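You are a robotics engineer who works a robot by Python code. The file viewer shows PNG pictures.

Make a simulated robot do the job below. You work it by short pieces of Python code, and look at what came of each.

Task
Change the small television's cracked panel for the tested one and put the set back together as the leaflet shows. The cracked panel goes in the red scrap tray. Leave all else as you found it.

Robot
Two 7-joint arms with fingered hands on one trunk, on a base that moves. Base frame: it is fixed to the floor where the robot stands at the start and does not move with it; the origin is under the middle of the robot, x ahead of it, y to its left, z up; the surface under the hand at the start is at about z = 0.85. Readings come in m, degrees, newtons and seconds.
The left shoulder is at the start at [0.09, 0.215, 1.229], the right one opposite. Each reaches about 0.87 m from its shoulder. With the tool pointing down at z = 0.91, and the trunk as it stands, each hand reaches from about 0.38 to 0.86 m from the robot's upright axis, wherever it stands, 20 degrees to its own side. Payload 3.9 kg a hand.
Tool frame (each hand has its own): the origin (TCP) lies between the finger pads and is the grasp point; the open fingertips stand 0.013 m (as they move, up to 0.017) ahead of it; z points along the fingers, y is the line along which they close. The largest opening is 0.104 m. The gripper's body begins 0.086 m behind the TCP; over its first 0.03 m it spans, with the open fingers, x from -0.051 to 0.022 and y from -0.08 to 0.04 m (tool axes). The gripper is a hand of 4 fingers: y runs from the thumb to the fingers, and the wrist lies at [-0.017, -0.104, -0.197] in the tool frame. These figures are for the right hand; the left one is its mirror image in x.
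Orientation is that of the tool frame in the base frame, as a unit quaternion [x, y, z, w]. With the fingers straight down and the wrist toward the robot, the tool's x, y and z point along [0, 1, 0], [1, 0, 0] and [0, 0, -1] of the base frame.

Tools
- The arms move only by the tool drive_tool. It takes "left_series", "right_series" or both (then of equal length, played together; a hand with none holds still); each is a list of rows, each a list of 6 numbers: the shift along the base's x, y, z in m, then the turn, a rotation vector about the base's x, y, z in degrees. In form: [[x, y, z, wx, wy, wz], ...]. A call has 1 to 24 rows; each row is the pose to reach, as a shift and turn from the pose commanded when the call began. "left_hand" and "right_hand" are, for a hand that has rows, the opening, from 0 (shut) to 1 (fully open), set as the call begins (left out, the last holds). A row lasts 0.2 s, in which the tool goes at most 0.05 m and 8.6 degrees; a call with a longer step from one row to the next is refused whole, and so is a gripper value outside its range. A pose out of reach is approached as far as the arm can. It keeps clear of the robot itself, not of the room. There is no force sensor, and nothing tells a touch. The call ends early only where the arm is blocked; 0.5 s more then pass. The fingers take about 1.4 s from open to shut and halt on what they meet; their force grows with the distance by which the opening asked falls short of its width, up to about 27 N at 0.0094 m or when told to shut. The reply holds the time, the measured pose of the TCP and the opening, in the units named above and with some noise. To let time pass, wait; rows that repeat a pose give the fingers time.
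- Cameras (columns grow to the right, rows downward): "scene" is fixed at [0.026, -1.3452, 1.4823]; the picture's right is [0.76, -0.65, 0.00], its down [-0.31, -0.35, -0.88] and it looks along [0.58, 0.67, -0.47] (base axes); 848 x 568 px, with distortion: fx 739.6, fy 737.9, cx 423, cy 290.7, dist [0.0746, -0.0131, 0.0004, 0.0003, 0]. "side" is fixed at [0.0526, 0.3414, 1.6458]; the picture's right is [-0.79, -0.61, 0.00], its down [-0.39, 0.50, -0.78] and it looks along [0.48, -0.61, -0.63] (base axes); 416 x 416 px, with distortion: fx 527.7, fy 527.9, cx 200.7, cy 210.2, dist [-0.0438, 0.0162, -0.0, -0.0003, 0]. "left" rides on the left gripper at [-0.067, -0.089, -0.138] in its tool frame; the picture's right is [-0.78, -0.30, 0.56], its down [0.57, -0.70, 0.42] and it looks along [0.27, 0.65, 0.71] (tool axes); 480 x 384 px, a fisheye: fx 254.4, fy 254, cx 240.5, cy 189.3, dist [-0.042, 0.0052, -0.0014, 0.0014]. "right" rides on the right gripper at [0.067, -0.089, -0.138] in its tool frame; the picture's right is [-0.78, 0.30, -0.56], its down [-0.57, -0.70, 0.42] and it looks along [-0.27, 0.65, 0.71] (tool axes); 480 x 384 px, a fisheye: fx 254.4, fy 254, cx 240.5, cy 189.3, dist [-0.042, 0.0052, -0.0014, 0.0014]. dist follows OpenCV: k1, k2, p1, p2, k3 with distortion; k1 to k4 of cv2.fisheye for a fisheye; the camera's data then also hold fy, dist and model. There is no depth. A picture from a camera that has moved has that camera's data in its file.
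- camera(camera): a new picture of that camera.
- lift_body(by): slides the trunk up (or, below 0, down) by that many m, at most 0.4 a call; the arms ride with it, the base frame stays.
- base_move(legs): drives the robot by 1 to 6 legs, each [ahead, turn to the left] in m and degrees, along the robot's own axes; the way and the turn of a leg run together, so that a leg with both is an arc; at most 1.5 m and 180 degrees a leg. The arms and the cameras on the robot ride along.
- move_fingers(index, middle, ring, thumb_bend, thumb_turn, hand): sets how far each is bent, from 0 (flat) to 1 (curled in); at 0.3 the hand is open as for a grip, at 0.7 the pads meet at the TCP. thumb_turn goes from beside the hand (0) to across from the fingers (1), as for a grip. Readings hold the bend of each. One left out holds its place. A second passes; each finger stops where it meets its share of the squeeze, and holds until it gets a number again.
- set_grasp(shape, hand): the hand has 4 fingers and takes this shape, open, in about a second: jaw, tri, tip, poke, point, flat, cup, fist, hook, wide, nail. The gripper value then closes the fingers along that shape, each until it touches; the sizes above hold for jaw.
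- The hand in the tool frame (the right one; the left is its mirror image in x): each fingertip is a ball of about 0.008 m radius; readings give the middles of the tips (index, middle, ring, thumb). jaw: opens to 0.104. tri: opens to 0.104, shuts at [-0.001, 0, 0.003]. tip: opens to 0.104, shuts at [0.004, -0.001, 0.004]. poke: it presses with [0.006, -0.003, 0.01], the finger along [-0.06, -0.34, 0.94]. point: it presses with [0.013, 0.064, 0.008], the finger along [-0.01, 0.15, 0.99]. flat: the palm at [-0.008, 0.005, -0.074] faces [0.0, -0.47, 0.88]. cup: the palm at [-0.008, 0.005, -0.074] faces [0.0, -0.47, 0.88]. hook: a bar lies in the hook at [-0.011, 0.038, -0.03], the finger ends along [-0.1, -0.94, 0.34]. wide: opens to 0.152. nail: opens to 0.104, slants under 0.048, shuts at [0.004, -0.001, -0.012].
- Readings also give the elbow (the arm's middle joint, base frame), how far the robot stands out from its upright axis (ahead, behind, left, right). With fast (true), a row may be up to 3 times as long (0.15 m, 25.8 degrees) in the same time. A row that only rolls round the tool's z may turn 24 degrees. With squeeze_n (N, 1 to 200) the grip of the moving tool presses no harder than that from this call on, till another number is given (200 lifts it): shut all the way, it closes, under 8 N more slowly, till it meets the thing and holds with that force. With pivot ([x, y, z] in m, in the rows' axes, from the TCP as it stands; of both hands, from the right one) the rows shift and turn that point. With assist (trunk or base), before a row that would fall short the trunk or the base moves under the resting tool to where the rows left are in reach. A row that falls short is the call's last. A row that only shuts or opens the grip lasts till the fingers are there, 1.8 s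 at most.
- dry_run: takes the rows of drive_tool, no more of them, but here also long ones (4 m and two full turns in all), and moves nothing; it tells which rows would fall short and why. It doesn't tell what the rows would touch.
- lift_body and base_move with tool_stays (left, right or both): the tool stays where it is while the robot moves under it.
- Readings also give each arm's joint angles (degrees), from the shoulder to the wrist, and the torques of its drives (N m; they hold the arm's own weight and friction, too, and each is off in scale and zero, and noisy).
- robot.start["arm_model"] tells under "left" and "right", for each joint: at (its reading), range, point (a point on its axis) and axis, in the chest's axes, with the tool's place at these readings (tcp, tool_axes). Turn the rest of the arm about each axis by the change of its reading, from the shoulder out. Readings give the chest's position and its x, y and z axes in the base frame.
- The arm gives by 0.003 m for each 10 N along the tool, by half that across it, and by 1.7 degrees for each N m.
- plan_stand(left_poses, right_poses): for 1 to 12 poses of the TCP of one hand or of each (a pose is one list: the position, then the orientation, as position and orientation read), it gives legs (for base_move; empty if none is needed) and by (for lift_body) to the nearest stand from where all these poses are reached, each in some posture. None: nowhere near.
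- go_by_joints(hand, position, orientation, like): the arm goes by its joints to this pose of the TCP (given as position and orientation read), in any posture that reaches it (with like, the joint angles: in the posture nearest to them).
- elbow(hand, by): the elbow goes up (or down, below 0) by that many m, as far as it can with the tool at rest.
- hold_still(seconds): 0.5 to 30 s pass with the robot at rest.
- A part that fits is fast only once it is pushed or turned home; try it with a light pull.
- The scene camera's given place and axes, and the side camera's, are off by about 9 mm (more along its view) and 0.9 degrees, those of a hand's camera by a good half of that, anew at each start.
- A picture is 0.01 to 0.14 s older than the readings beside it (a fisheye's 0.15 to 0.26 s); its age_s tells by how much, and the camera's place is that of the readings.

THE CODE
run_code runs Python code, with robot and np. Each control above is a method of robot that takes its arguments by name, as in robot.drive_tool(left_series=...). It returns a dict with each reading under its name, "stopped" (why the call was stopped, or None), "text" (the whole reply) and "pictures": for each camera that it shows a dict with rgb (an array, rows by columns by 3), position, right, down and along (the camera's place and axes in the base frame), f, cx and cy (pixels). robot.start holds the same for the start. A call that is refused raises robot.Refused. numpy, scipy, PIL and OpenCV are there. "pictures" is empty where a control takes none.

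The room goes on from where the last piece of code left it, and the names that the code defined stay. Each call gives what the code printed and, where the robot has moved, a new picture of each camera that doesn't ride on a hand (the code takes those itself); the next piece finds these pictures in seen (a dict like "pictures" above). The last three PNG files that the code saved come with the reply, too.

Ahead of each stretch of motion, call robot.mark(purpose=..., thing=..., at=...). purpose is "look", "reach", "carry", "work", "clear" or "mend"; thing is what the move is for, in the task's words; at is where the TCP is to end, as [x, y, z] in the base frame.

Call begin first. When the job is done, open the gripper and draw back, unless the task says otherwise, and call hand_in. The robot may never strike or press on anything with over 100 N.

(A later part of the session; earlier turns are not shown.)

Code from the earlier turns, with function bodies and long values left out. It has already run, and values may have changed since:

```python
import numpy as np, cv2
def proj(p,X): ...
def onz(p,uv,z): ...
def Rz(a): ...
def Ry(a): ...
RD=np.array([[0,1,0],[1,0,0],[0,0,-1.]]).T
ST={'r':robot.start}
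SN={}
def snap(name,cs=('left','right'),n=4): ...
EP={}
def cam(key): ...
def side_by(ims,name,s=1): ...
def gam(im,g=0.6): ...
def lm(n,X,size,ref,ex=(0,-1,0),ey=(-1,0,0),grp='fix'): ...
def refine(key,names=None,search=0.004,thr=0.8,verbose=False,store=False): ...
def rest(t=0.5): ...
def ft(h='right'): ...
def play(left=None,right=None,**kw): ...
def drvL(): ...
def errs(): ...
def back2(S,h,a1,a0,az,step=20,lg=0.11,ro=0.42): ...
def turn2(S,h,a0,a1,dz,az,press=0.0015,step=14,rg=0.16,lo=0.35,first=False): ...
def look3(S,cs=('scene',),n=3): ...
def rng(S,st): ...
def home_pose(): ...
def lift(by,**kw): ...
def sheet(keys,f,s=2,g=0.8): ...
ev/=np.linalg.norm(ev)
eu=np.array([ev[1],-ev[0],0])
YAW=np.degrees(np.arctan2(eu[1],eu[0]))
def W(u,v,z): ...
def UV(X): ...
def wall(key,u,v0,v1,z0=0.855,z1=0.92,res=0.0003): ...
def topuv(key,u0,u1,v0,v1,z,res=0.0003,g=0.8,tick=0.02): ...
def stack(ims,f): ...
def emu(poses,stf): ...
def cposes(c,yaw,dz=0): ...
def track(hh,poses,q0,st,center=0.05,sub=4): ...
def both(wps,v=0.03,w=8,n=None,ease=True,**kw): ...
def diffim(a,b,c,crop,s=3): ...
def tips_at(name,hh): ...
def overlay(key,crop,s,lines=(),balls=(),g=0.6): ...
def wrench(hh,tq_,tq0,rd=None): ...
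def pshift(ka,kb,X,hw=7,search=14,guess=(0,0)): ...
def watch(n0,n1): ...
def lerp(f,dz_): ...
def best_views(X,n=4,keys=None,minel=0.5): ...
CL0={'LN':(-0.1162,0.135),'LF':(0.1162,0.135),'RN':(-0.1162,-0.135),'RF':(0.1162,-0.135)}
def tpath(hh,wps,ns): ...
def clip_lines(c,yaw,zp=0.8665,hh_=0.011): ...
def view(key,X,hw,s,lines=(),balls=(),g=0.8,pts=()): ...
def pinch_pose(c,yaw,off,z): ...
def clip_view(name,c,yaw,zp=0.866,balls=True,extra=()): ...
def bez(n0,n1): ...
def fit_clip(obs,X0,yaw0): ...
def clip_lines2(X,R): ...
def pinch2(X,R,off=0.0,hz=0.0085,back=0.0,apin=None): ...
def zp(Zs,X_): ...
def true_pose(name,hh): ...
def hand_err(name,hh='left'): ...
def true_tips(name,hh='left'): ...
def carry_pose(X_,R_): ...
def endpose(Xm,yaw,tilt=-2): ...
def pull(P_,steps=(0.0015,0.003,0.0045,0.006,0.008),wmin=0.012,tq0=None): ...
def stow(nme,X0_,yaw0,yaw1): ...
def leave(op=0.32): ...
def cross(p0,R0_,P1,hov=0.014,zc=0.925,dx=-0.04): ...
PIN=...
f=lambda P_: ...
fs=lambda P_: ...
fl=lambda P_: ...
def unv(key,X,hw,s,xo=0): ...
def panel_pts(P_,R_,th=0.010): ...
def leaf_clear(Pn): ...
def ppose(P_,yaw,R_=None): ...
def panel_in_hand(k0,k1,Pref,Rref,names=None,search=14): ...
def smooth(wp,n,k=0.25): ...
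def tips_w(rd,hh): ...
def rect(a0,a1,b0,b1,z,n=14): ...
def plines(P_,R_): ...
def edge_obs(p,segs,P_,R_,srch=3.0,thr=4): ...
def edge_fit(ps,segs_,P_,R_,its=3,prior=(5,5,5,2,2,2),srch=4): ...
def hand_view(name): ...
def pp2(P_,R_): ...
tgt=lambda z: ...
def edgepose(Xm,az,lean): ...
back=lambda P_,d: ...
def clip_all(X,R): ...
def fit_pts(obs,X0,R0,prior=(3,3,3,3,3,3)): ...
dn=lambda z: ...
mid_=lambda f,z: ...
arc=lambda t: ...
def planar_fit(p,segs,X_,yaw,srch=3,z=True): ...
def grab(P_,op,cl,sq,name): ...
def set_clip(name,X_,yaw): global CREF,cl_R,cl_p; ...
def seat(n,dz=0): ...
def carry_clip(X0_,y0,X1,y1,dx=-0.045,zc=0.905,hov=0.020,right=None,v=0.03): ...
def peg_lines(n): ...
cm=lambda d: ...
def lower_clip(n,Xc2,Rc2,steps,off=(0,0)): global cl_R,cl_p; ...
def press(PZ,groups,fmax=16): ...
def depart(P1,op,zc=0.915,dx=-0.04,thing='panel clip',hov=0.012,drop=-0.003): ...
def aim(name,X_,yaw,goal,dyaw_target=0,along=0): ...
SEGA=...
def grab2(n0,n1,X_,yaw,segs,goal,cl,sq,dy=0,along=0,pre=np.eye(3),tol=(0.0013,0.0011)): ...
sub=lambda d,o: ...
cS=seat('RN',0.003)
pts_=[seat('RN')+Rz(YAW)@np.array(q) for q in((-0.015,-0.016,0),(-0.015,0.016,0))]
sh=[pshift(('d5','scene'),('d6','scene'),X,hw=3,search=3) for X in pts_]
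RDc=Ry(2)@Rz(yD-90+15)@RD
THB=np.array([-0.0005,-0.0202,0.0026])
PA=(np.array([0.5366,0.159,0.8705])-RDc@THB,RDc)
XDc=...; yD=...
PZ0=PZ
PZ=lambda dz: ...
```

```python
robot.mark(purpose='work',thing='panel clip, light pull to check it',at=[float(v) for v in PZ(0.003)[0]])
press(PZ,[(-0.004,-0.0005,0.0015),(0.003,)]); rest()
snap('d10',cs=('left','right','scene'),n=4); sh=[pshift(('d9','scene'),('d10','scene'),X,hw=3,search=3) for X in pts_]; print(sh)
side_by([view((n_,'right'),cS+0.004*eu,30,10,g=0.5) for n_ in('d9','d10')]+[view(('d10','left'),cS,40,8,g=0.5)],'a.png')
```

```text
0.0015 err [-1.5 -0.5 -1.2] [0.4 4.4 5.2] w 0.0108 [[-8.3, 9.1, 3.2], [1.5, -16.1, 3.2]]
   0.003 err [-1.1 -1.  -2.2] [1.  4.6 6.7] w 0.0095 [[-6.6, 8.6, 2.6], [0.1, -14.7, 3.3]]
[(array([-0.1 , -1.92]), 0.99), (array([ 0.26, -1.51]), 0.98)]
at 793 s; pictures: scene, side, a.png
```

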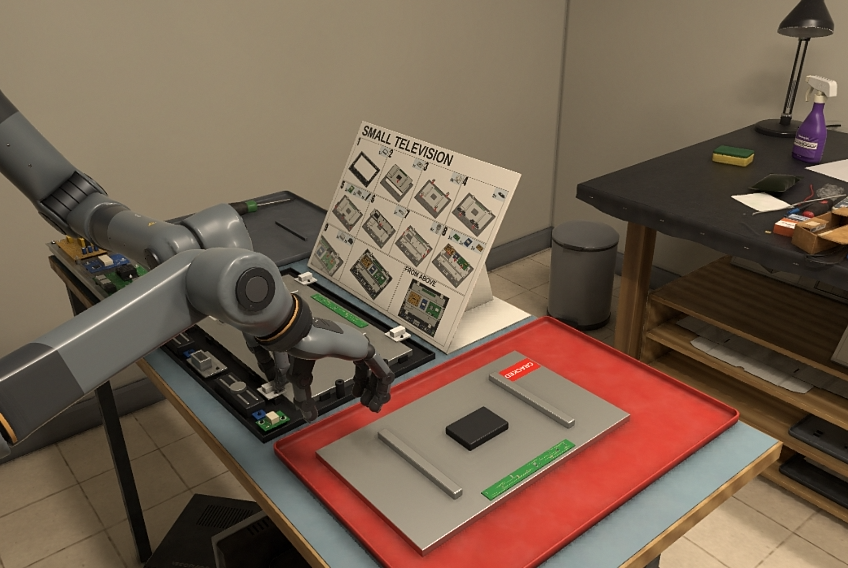

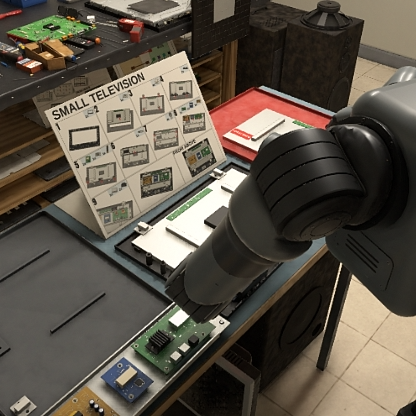

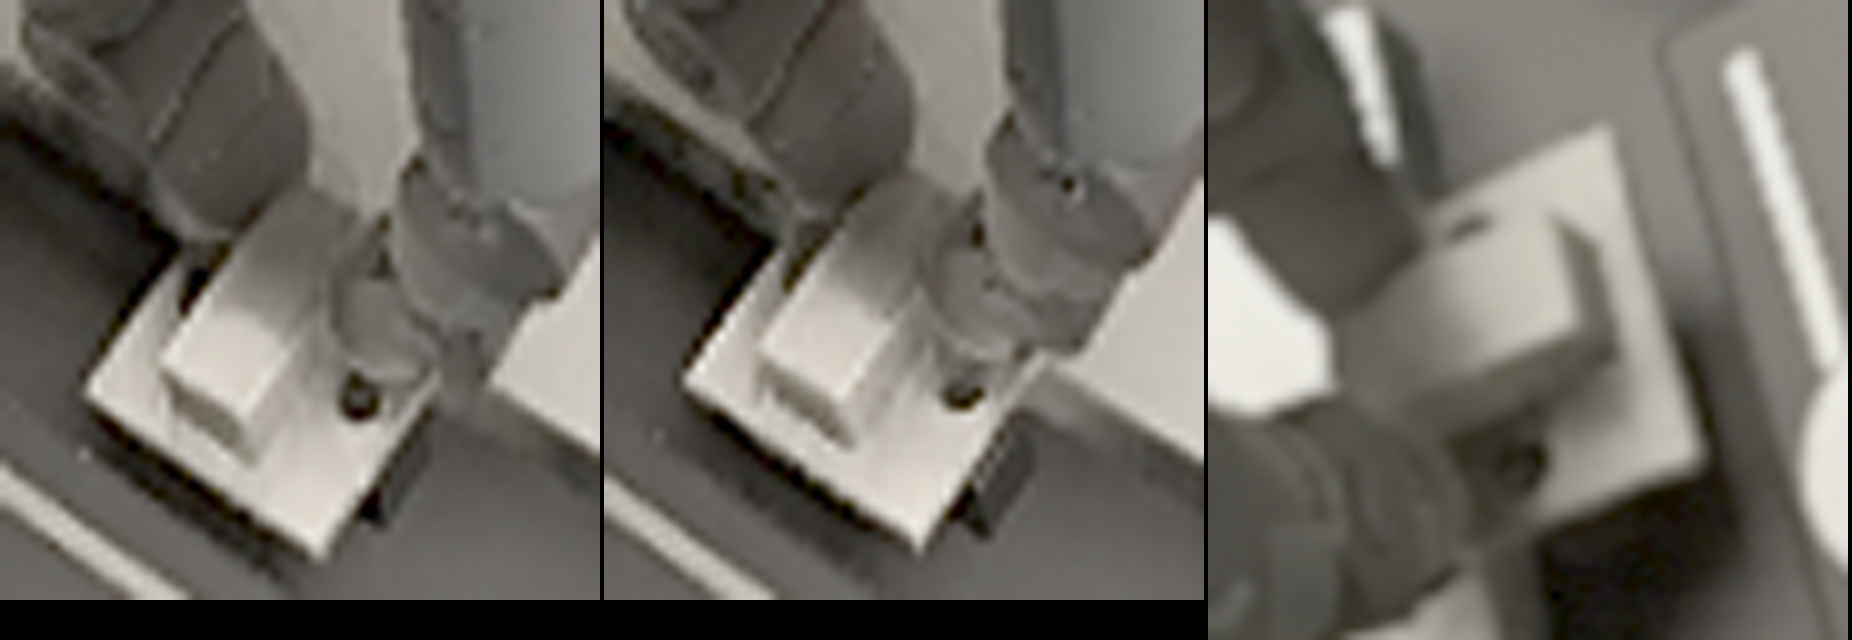

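```python
robot.mark(purpose='work',thing='panel clip, lift it clear and press it home again',at=[float(v) for v in PZ(-0.006)[0]])
play(left=[PZ(-0.001)],quiet=True); play(left=[PZ(-0.001)],lh=0.22,quiet=True)
PZ1=PZ
def PZ(dz):
    p_,R_=PZ1(dz-0.0032); Rn=Rz(5)@R_; return p_+R_@PIN-Rn@PIN-0.0004*eu,Rn
play(left=[PZ(0)],quiet=True); rest()
snap('d11',cs=('left','right'),n=3)
play(left=[PZ(0)],lh=0.04,squeeze_n=7,quiet=True); rest(); errs(); ft('left')
snap('d12',cs=('left','right','scene'),n=4); EP['d12','left']=EP['d4','left'].copy(); print(np.round((true_tips('d12')[[0,3]]-seat('RN'))@Rz(YAW)*1e3,1))
print([pshift(('d9','scene'),('d12','scene'),X,hw=3,search=3) for X in pts_])
side_by([view((n_,'right'),cS+0.004*eu,30,10,g=0.5) for n_ in('d11','d12')]+[view(('d12','left'),cS,40,8,g=0.5)],'a.png')
```

```text
left err [-0.1  1.2  1.1] rot [-0.4 -0.2 -0.1] w 0.0170  right err [0.7 0.1 0.8] rot [0. 0. 0.] w 0.0517  
[[-8.1, 14.2, 4.3], [10.2, -2.7, -56.5], [30.8, -4.9, -63.4], [-0.2, -14.7, 2.4]] [0.65, 1.0, 1.0, 0.64, 1.0] 0.017
[[  9.5 -17.    7.4]
 [  9.4  13.    8.6]]
[(array([-0.3 , -0.19]), 1.0), (array([ 0.12, -0.08]), 0.99)]
at 797 s; pictures: scene, side, a.png
```

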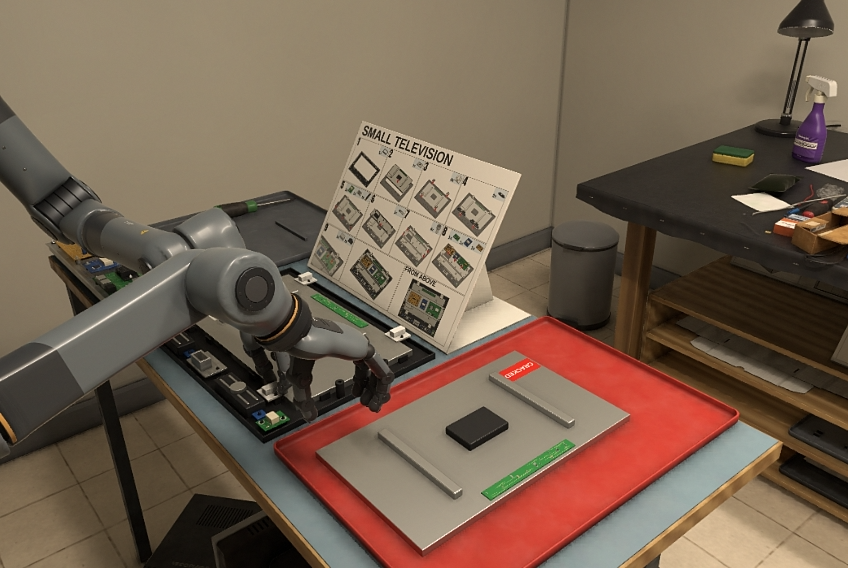

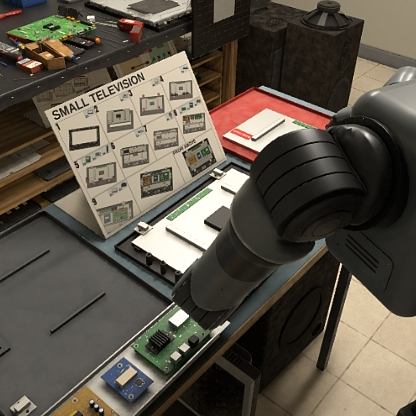

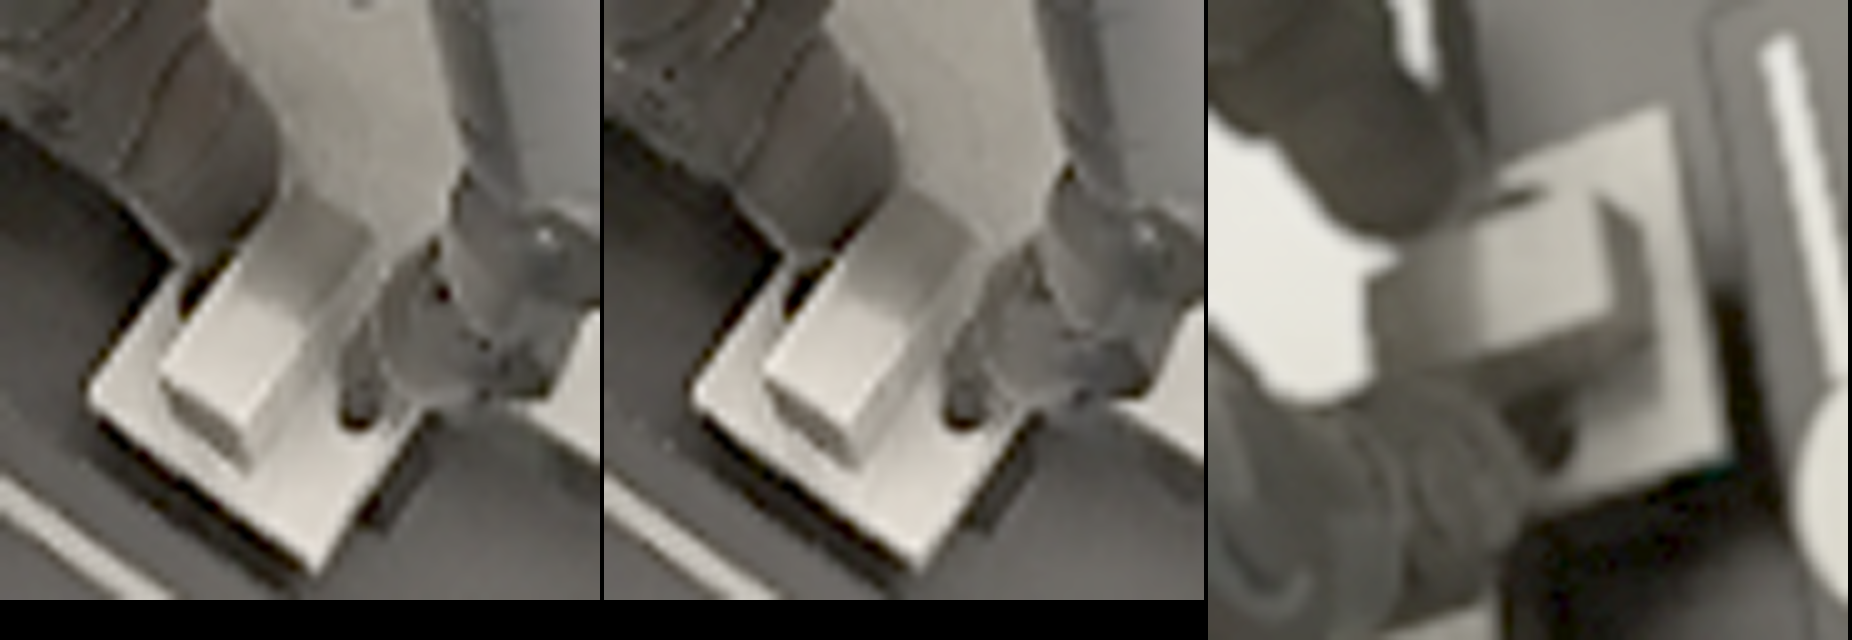

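```python
PZ2=PZ; PZ=lambda dz:(PZ2(dz+0.0016)[0]-0.0005*eu+0.0012*ev,PZ2(dz)[1])
play(left=[PZ(0),PZ(0)],lh=0.02,squeeze_n=8,quiet=True); rest(); errs(); ft('left')
snap('d13',cs=('left','right','scene'),n=4); EP['d13','left']=EP['d4','left'].copy(); print(np.round((true_tips('d13')[[0,3]]-seat('RN'))@Rz(YAW)*1e3,1))
print([pshift(('d9','scene'),('d13','scene'),X,hw=3,search=3) for X in pts_])
side_by([view((n_,'right'),cS+0.004*eu,30,10,g=0.5) for n_ in('d13',)]+[view(('d13','left'),cS,40,8,g=0.5),view(('d13','scene'),cS+[0.003,0,0.004],20,15,g=0.5)],'a.png')
```

```text
left err [-0.4 -0.3 -1.2] rot [-0.4 -0.2 -0.1] w 0.0168  right err [ 0.9 -0.3  0.5] rot [0. 0. 0.] w 0.0517  
[[-8.0, 14.9, 4.3], [11.0, -3.2, -58.1], [30.8, -4.9, -63.4], [0.2, -13.9, 2.8]] [0.65, 1.0, 1.0, 0.64, 1.0] 0.0168
[[  9.  -17.9   6.8]
 [  9.2  12.    7.6]]
[(array([-0.28, -0.17]), 1.0), (array([ 0.12, -0.07]), 0.99)]
at 798 s; pictures: scene, side, a.png
```

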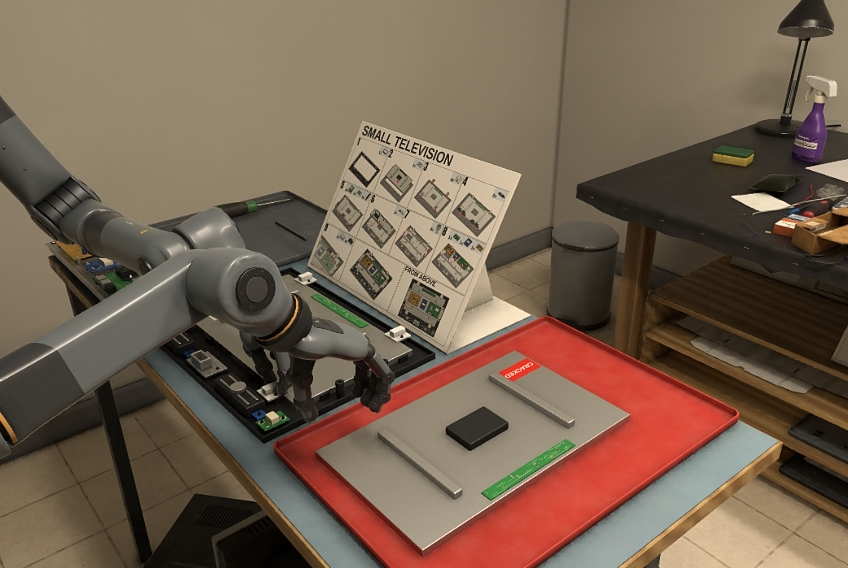

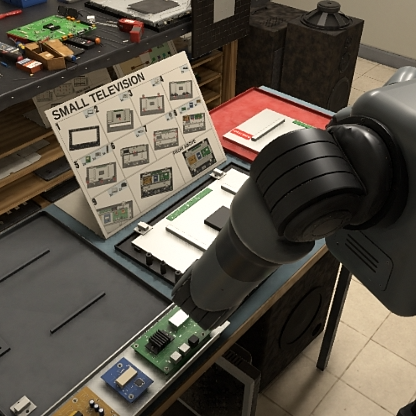

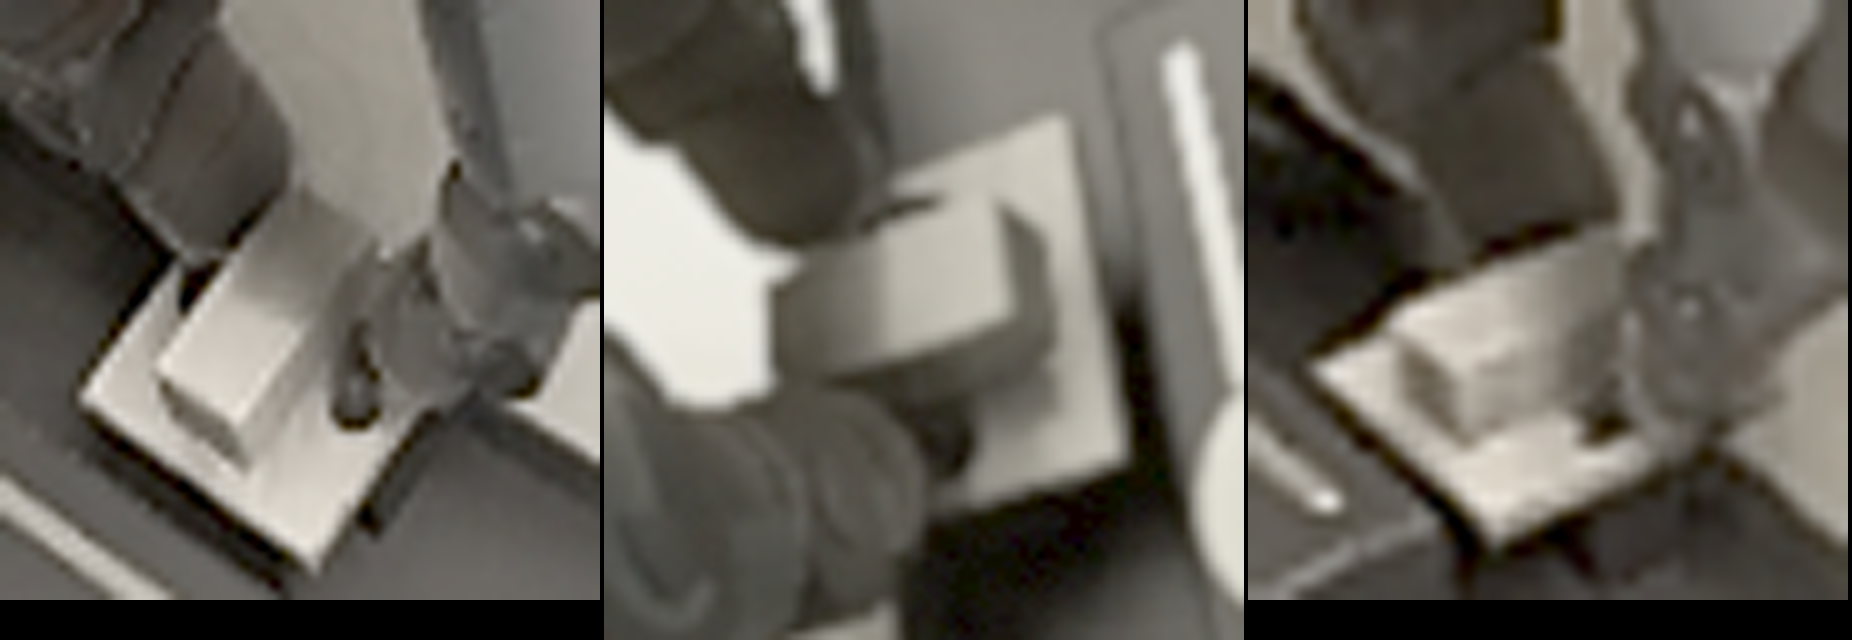

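```python
def raw_shift(ka,kb,X,hw=7,search=8):
    return pshift(ka,kb,X,hw=hw,search=search)[0]
SPK=W(-0.150,-0.113,0.877)
def state(n0,n1,pts_,fix):
    c_=np.mean([pshift((n0,'scene'),(n1,'scene'),X,hw=3,search=5)[0] for X in pts_],0)
    h_=raw_shift((n0,'left'),(n1,'left'),fix); p=cam((n0,'left')); dz=(proj(p,fix-[0,0,0.001])-proj(p,fix))[0]
    print('     clip px',np.round(c_,2),'hand view px',h_,'(1 mm up =',np.round(dz,2),')'); return c_
SPK=W(-0.147,-0.148,0.877); FIX=W(-0.106,-0.182,0.865)
for i,z in enumerate((0.001,0.002,0.003)):
    press(PZ,[(z,)]); rest(); snap('d14_%d'%i,cs=('left','scene','right'),n=3); c_=state('d13','d14_%d'%i,pts_,FIX)
    if c_[1]<-0.35: break
n_='d14_%d'%i
side_by([view((n_,'right'),cS+0.004*eu,30,10,g=0.5),view((n_,'left'),cS,40,8,g=0.5),view((n_,'scene'),cS+[0.003,0,0.004],20,15,g=0.5)],'a.png')
```

```text
0.001 err [-0.5 -0.2 -2.1] [-4.1  6.3  1.4] w 0.0168 [[-8.0, 14.9, 4.3], [0.2, -13.9, 2.8]]
     clip px [-0.01  0.  ] hand view px [-0.06 -0.14] (1 mm up = [0.7  0.54] )
   0.002 err [-0.5 -0.  -3. ] [-4.4  6.2  3. ] w 0.0171 [[-8.0, 14.9, 4.3], [0.2, -13.9, 2.8]]
     clip px [-0.01  0.01] hand view px [-0.09 -0.33] (1 mm up = [0.7  0.54] )
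   0.003 err [ 1.   1.8 -2.6] [-4.4  6.1  3.4] w 0.0171 [[-8.0, 14.9, 4.3], [0.2, -13.9, 2.8]]
     clip px [0.   0.02] hand view px [-0.15 -0.61] (1 mm up = [0.7  0.54] )
at 801 s; pictures: scene, side, a.png
```

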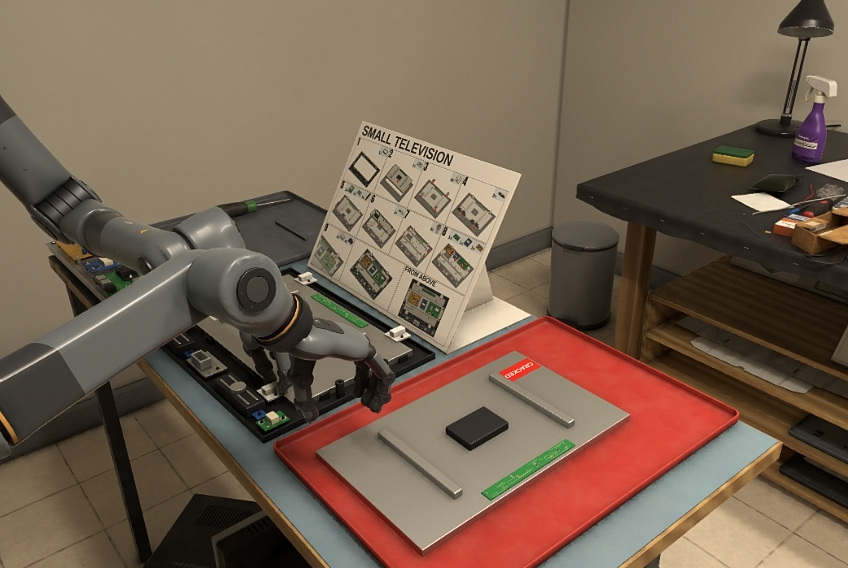

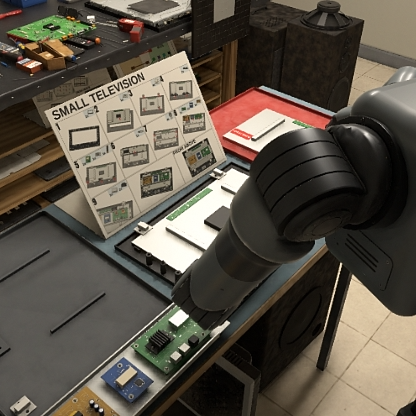

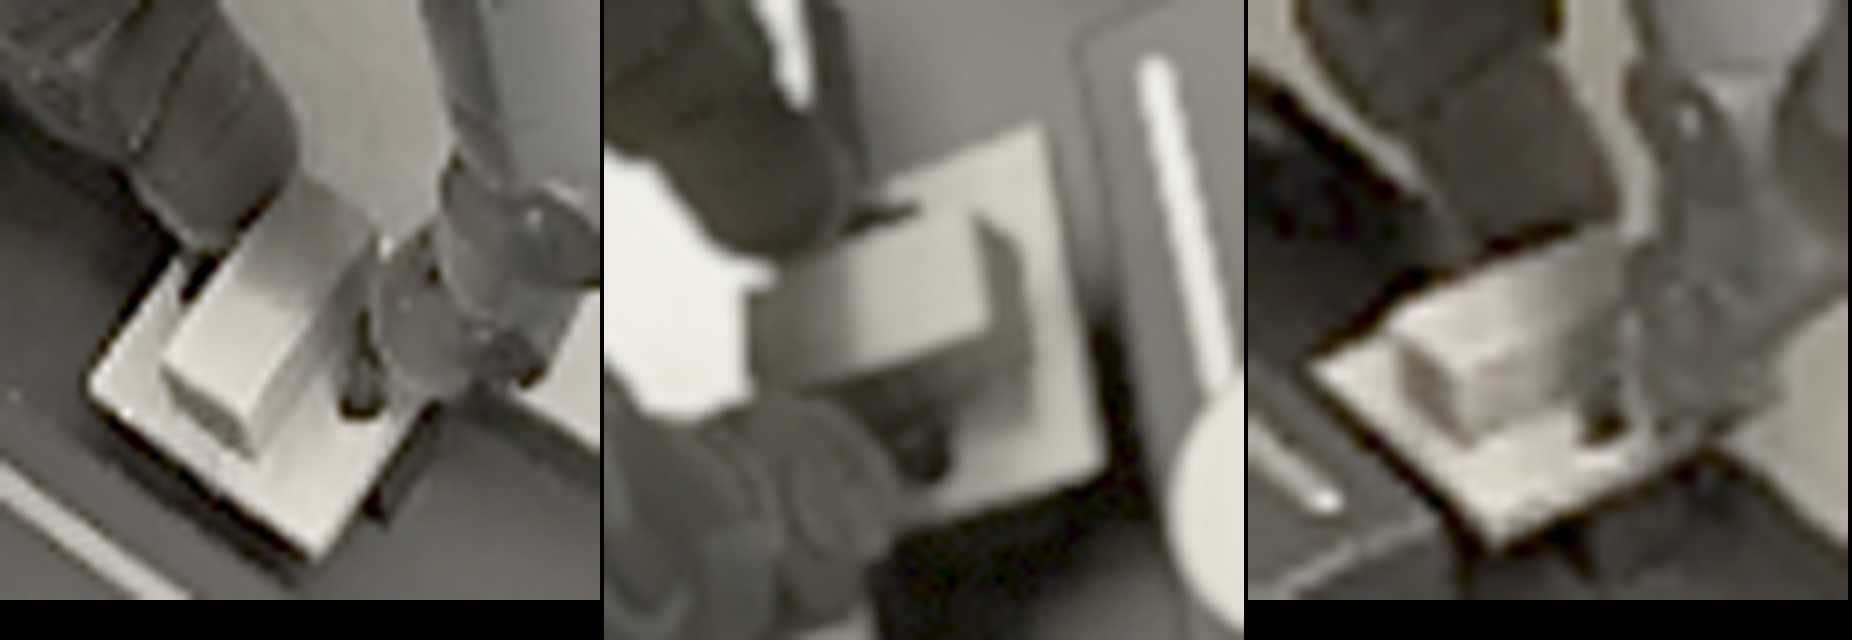

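```python
for n_ in('k23','k24','k25','k26','k27','k28','k29'):
    k_=(n_,'left'); print(n_,np.round(SN[k_]['cmd'][0],4),SN[k_]['rd']['left_width'],np.round(np.array(SN[k_]['rd']['left_fingertips'])[[0,3]]*1e3,1).tolist(),np.round(EP.get(k_,np.zeros(6))[:3]*1e3,1))
side_by([gam(cam(k_)['rgb'],0.5) for k_ in(('d4','left'),('k2','left'))],'a.png',2)
side_by([gam(cam(k_)['rgb'],0.5) for k_ in(('d4','right'),('p14','left'))],'b.png',2)
```

```text
k23 [ 0.4465 -0.5408  0.8925] 0.0237 [[-7.6, 17.8, 4.8], [-0.5, -19.8, 3.2]] [-0.6 -0.5  0.3]
k24 [ 0.4484 -0.5418  0.8784] 0.0119 [[-7.6, 13.9, 4.4], [0.2, -15.4, 3.4]] [-0.2 -0.4  0.7]
k25 [ 0.4467 -0.5413  0.8772] 0.0095 [[-8.2, 13.6, 5.0], [0.5, -14.0, 2.7]] [ 0.4 -0.5  1. ]
k26 [ 0.4459 -0.5413  0.8775] 0.0189 [[-8.6, 14.6, 4.9], [-0.4, -15.3, 2.2]] [-0.6 -1.3 -1.2]
k27 [ 0.447  -0.5408  0.8773] 0.0173 [[-8.4, 15.0, 4.1], [-0.3, -13.8, 1.4]] [ 0.  -1.   1.3]
k28 [ 0.447  -0.5408  0.8833] 0.017 [[-7.8, 15.6, 3.6], [0.8, -12.2, 1.9]] [-1.  -1.9 -0.4]
k29 [ 0.447  -0.5408  0.8833] 0.017 [[-7.8, 15.6, 3.6], [0.8, -12.2, 1.9]] [-1.6 -1.9 -0.4]
at 801 s; pictures: a.png, b.png
```

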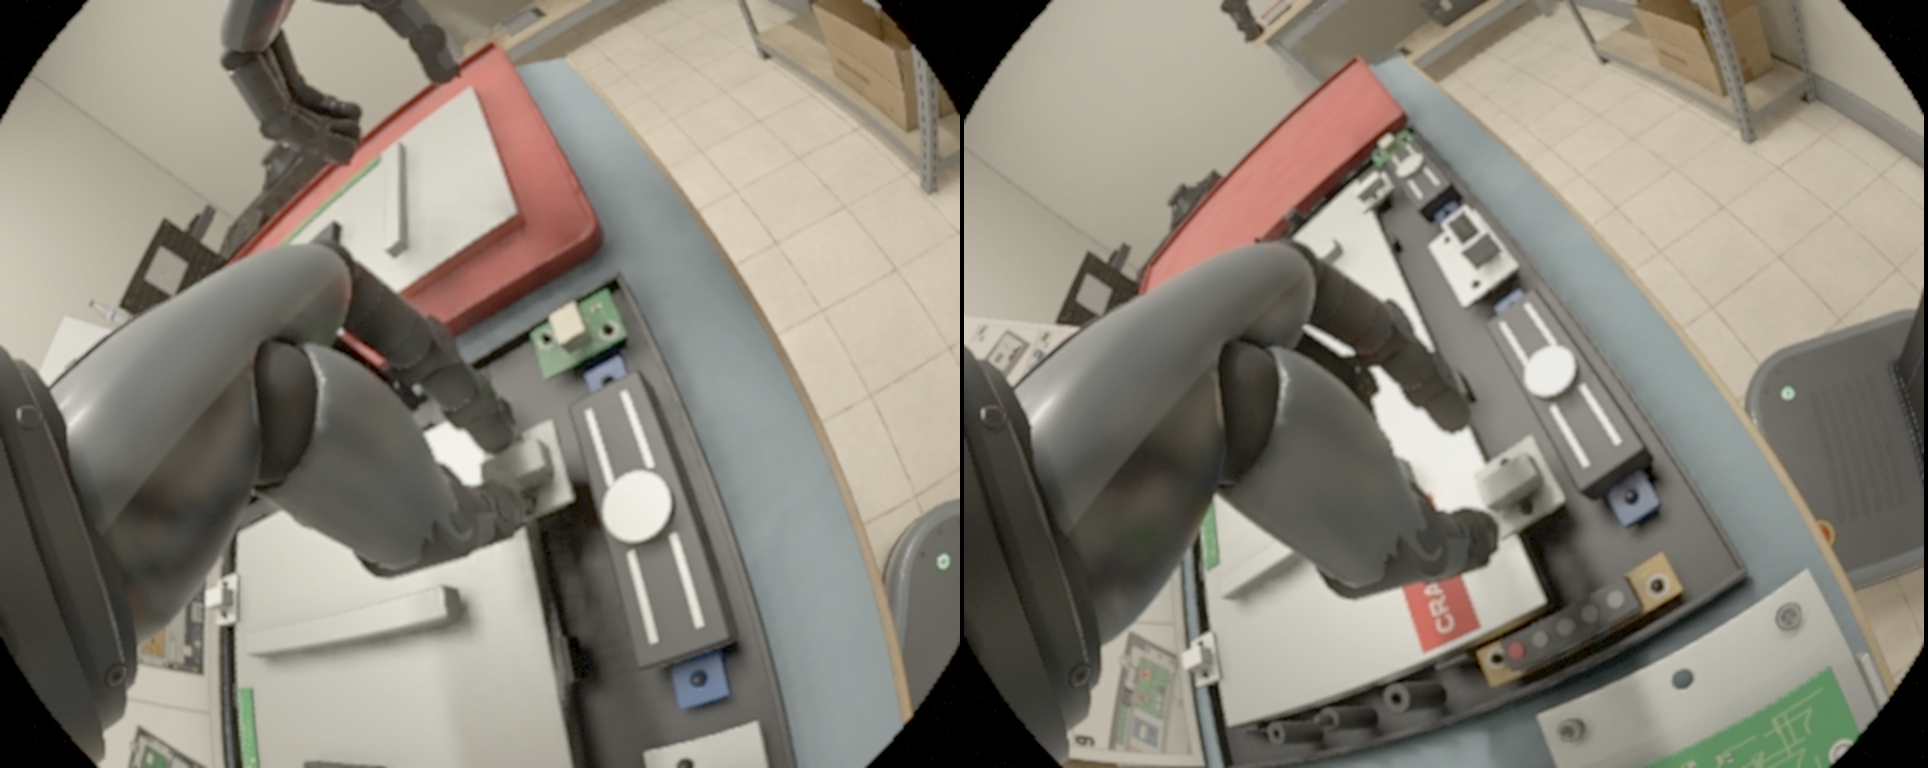

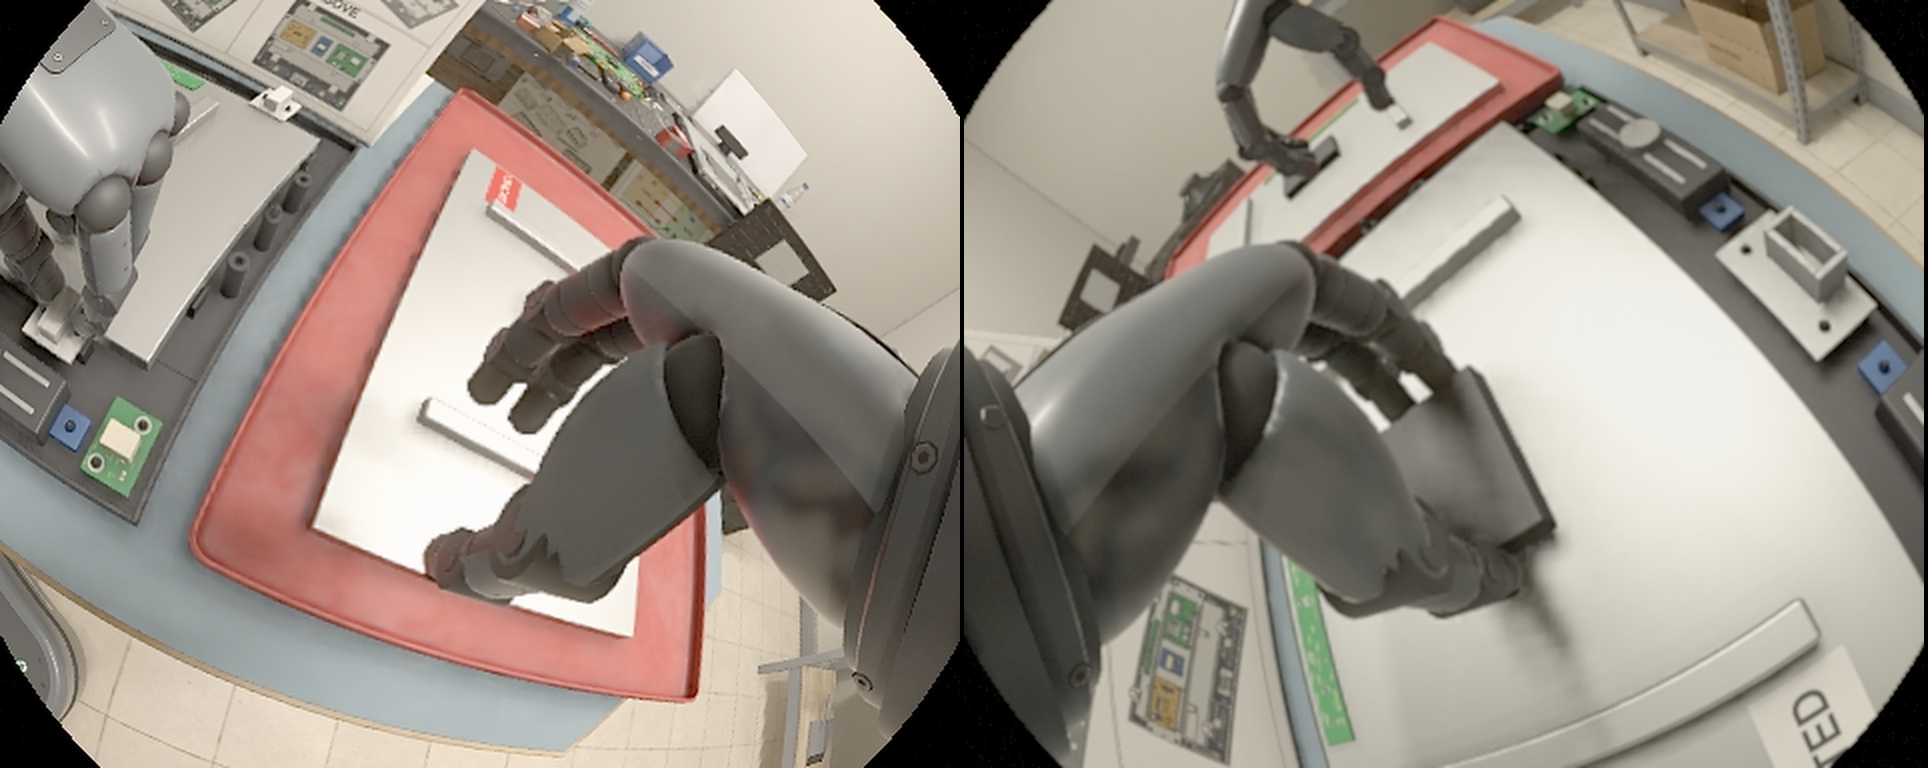

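```python
f2=lambda q:(np.array(q,float)+0.5)/2-0.5
for n_,q,z,sz in(('sR1',(590,414),0.8745,0.012),('sR2',(628,395),0.8745,0.012),('sR3',(654,640),0.8745,0.012),('sR4',(698,623),0.8745,0.012),('ir1',(546,340),0.861,0.010),('ir2',(608,329),0.861,0.012),('dR',(637,507),0.8776,0.032)):
    lm(n_,onz(cam(('d4','left')),f2([q]),z)[0],sz,('d4','left'),grp='tv')
refine(('k2','left'))
for n_,q,z,sz in(('sL1',(621,462),0.8745,0.012),('sL2',(652,440),0.8745,0.012),('sL3',(540,324),0.8745,0.014),('sL4',(569,308),0.8745,0.014),('bb1',(693,585),0.861,0.013),('bb2',(553,651),0.8715,0.012),('bb3',(651,600),0.8715,0.012),('dL',(585,371),0.8776,0.032)):
    lm(n_,onz(cam(('k2','left')),f2([q]),z)[0],sz,('k2','left'),grp='tv')
for n_ in('k24','k25','k27','d5','d7','d8','d9','d10','d12','d13','d14_2'):
    ob=refine((n_,'left')); print(n_,len(ob),np.round((true_tips(n_)[[0,3]]-seat('RN'))@Rz(YAW)*1e3,1).tolist(),'w',SN[n_,'left']['rd']['left_width'],'hand err',np.round(hand_err(n_)*1e3,1))
```

```text
k24 9 [[-4.4, -16.1, 10.0], [-6.3, 14.2, 10.8]] w 0.0119 hand err [-0.6 -1.4  1.9]
k25 9 [[-5.3, -15.0, 10.6], [-4.6, 14.0, 12.6]] w 0.0095 hand err [ 1.6 -1.   4.3]
k27 9 [[-8.6, -18.3, 9.8], [-8.8, 11.6, 12.2]] w 0.0173 hand err [-2.3 -3.4  2.4]
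d5 8 [[3.9, -16.3, 8.4], [7.0, 13.2, 8.4]] w 0.0118 hand err [-1.8 -0.8  6.2]
d7 8 [[4.8, -15.9, 9.6], [7.9, 13.7, 9.7]] w 0.0112 hand err [-0.9 -0.4  1.9]
d8 8 [[5.2, -12.7, 9.5], [8.6, 13.2, 9.6]] w 0.0107 hand err [-3.4  0.  -1.3]
d9 8 [[6.3, -12.3, 8.9], [9.6, 11.7, 8.3]] w 0.0113 hand err [-2.9 -2.2  6.6]
d10 8 [[9.2, -12.7, 13.8], [12.0, 11.6, 12.8]] w 0.0095 hand err [-0.7 -1.5 -0.7]
d12 9 [[9.7, -16.5, 7.8], [9.6, 13.5, 8.9]] w 0.017 hand err [-0.6  0.5  1. ]
d13 9 [[8.6, -17.5, 7.9], [8.8, 12.5, 8.6]] w 0.0168 hand err [-1.5 -1.  -0.6]
d14_2 9 [[9.7, -15.5, 8.0], [10.0, 14.4, 8.9]] w 0.0171 hand err [-0.3  0.9 -3.4]
at 801 s; pictures: none, as the robot has not moved
```

```python
T_=true_tips('d13')[[0,3]]; m13=T_.mean(0); p13,R13=SN['d13','left']['cmd']; er13=np.array([-0.0008,0.0,0.0])
MC=np.array([-0.0036,-0.0008,0.0036])
def topress(n,du,dz,R_,er): return W(CL0[n][0]+du,CL0[n][1],0.866+0.0102+0.0072+dz)-er-R_@MC,R_
TP_=lambda du,dz:topress('RN',du,dz,R13,er13)
robot.mark(purpose='work',thing='panel clip, press it home from above',at=[float(v) for v in TP_(0,-0.002)[0]])
play(left=[PZ(0)],lh=0.2,quiet=True)
play(left=[PZ(0.006),TP_(0.003,0.006),TP_(0,0.006)],quiet=True)
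play(left=[TP_(0,0.005)],lh=0.0,squeeze_n=8,quiet=True); rest(); errs(); ft('left'); TQL=np.array(ST['r']['left_joint torques'])
snap('d15',cs=('left','right','scene'),n=4); refine(('d15','left'),verbose=True); print(np.round((true_tips('d15')[[0,3]]-seat('RN'))@Rz(YAW)*1e3,1).tolist())
print([pshift(('d9','scene'),('d15','scene'),X,hw=3,search=3) for X in pts_])
side_by([view(('d15','right'),cS+[0,0,0.008],32,10,g=0.5),view(('d15','left'),cS+[0,0,0.008],40,8,g=0.5),view(('d15','scene'),cS+[0,0,0.012],22,14,g=0.5)],'a.png')
```

```text
left err [ 0.5  1.7 -2.2] rot [-0.2 -0.2 -0.1] w 0.0003  right err [ 0.3 -0.5 -0.7] rot [0. 0. 0.] w 0.0517  
[[-7.2, 3.9, 4.3], [11.0, -2.4, -45.7], [30.3, -7.3, -54.0], [0.3, -6.1, 3.2]] [0.7, 0.93, 0.95, 0.71, 1.0] 0.0003
('d15', 'left') 9 [-0.7 -0.2  0.9] [-0.06  0.1  -0.17] med 0.15
[[-2.1, -4.4, 20.3], [2.5, 7.3, 21.3]]
[(array([-0.15, -0.03]), 1.0), (array([ 0.14, -0.02]), 0.99)]
at 803 s; pictures: scene, side, a.png
```

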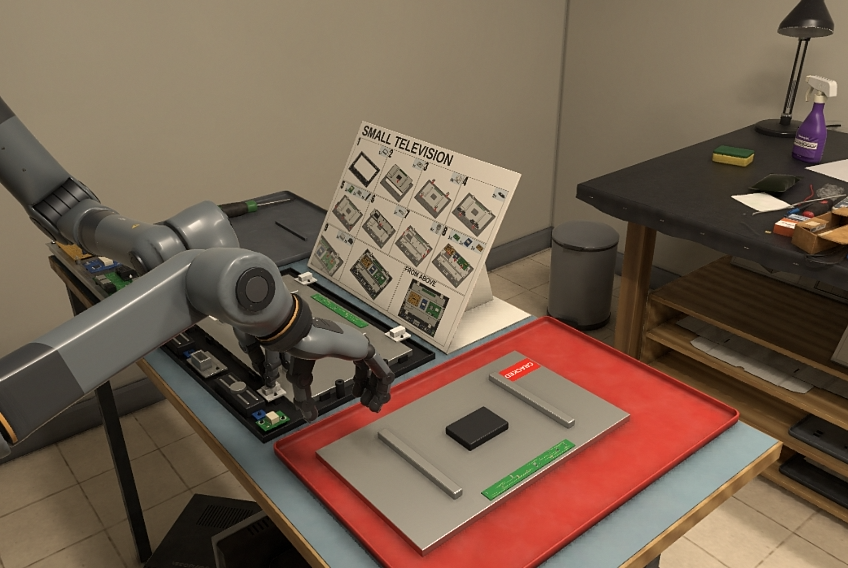

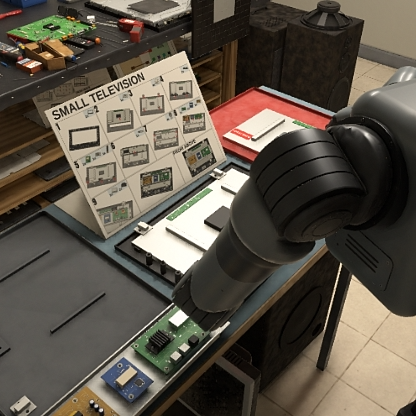

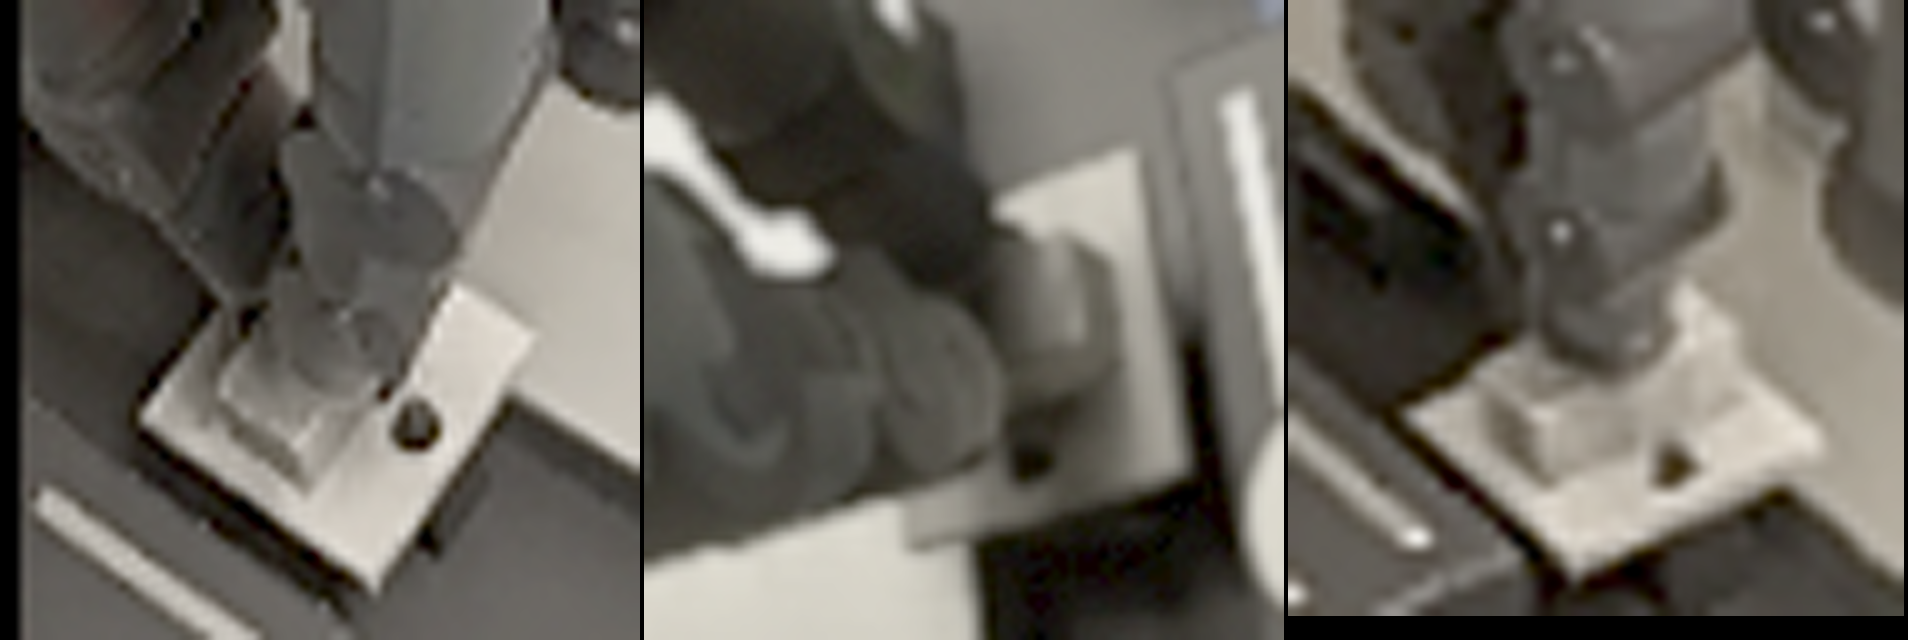

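```python
er13=np.array([-0.0003,0.001,0.0])
press(lambda z:TP_(0,z),[(0.001,-0.002,-0.005),(-0.008,),(-0.0105,),(-0.013,)],fmax=19)
snap('d16',cs=('left','right','scene'),n=3); print([pshift(('d15','scene'),('d16','scene'),X,hw=3,search=3) for X in pts_])
refine(('d16','left')); print(np.round((true_tips('d16')[[0,3]]-seat('RN'))@Rz(YAW)*1e3,1).tolist())
robot.mark(purpose='work',thing='panel clip, try lightly whether it is fast',at=[float(v) for v in TP_(-0.009,0)[0]])
play(left=[TP_(0,-0.004),TP_(0,0.004),TP_(-0.0085,0.005)],quiet=True); rest(); errs(); TQL=np.array(ST['r']['left_joint torques'])
snap('d17',cs=('left','right','scene'),n=3); refine(('d17','left')); print(np.round((true_tips('d17')[[0,3]]-seat('RN'))@Rz(YAW)*1e3,1).tolist())
print([pshift(('d15','scene'),('d17','scene'),X,hw=3,search=3) for X in pts_])
side_by([view((n_,'right'),cS+[0,0,0.008],32,9,g=0.5) for n_ in('d16','d17')]+[view(('d17','scene'),cS+[0,0,0.012],22,14,g=0.5)],'a.png')
```

```text
-0.005 err [-0.6  1.   5.6] [ 0.  -1.4 -9.3] w 0.0003 [[-6.6, 0.9, 4.1], [0.7, -7.9, 3.1]]
   -0.008 err [-0.7  0.9  8.8] [  0.5  -5.3 -15.6] w 0.0003 [[-7.4, 1.3, 4.0], [2.7, -6.2, 3.4]]
   -0.0105 err [-1.1  0.9 11.1] [  1.9 -10.4 -23.5] w 0.0003 [[-6.9, 1.1, 3.6], [3.3, -6.1, 2.7]]
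[(array([0.07, 0.06]), 0.99), (array([ 0.08, -0.  ]), 1.0)]
[[-5.0, -4.0, 18.9], [2.9, 5.7, 19.8]]
left err [ 1.5  0.6 -1.5] rot [-0.2 -0.2 -0.2] w 0.0003  right err [-1.6  0.4 -0.1] rot [0. 0. 0.] w 0.0517  
[[-10.8, -5.2, 21.1], [-4.5, 7.2, 21.9]]
[(array([ 0.03, -0.02]), 1.0), (array([ 0.44, -0.  ]), 0.96)]
at 809 s; pictures: scene, side, a.png
```

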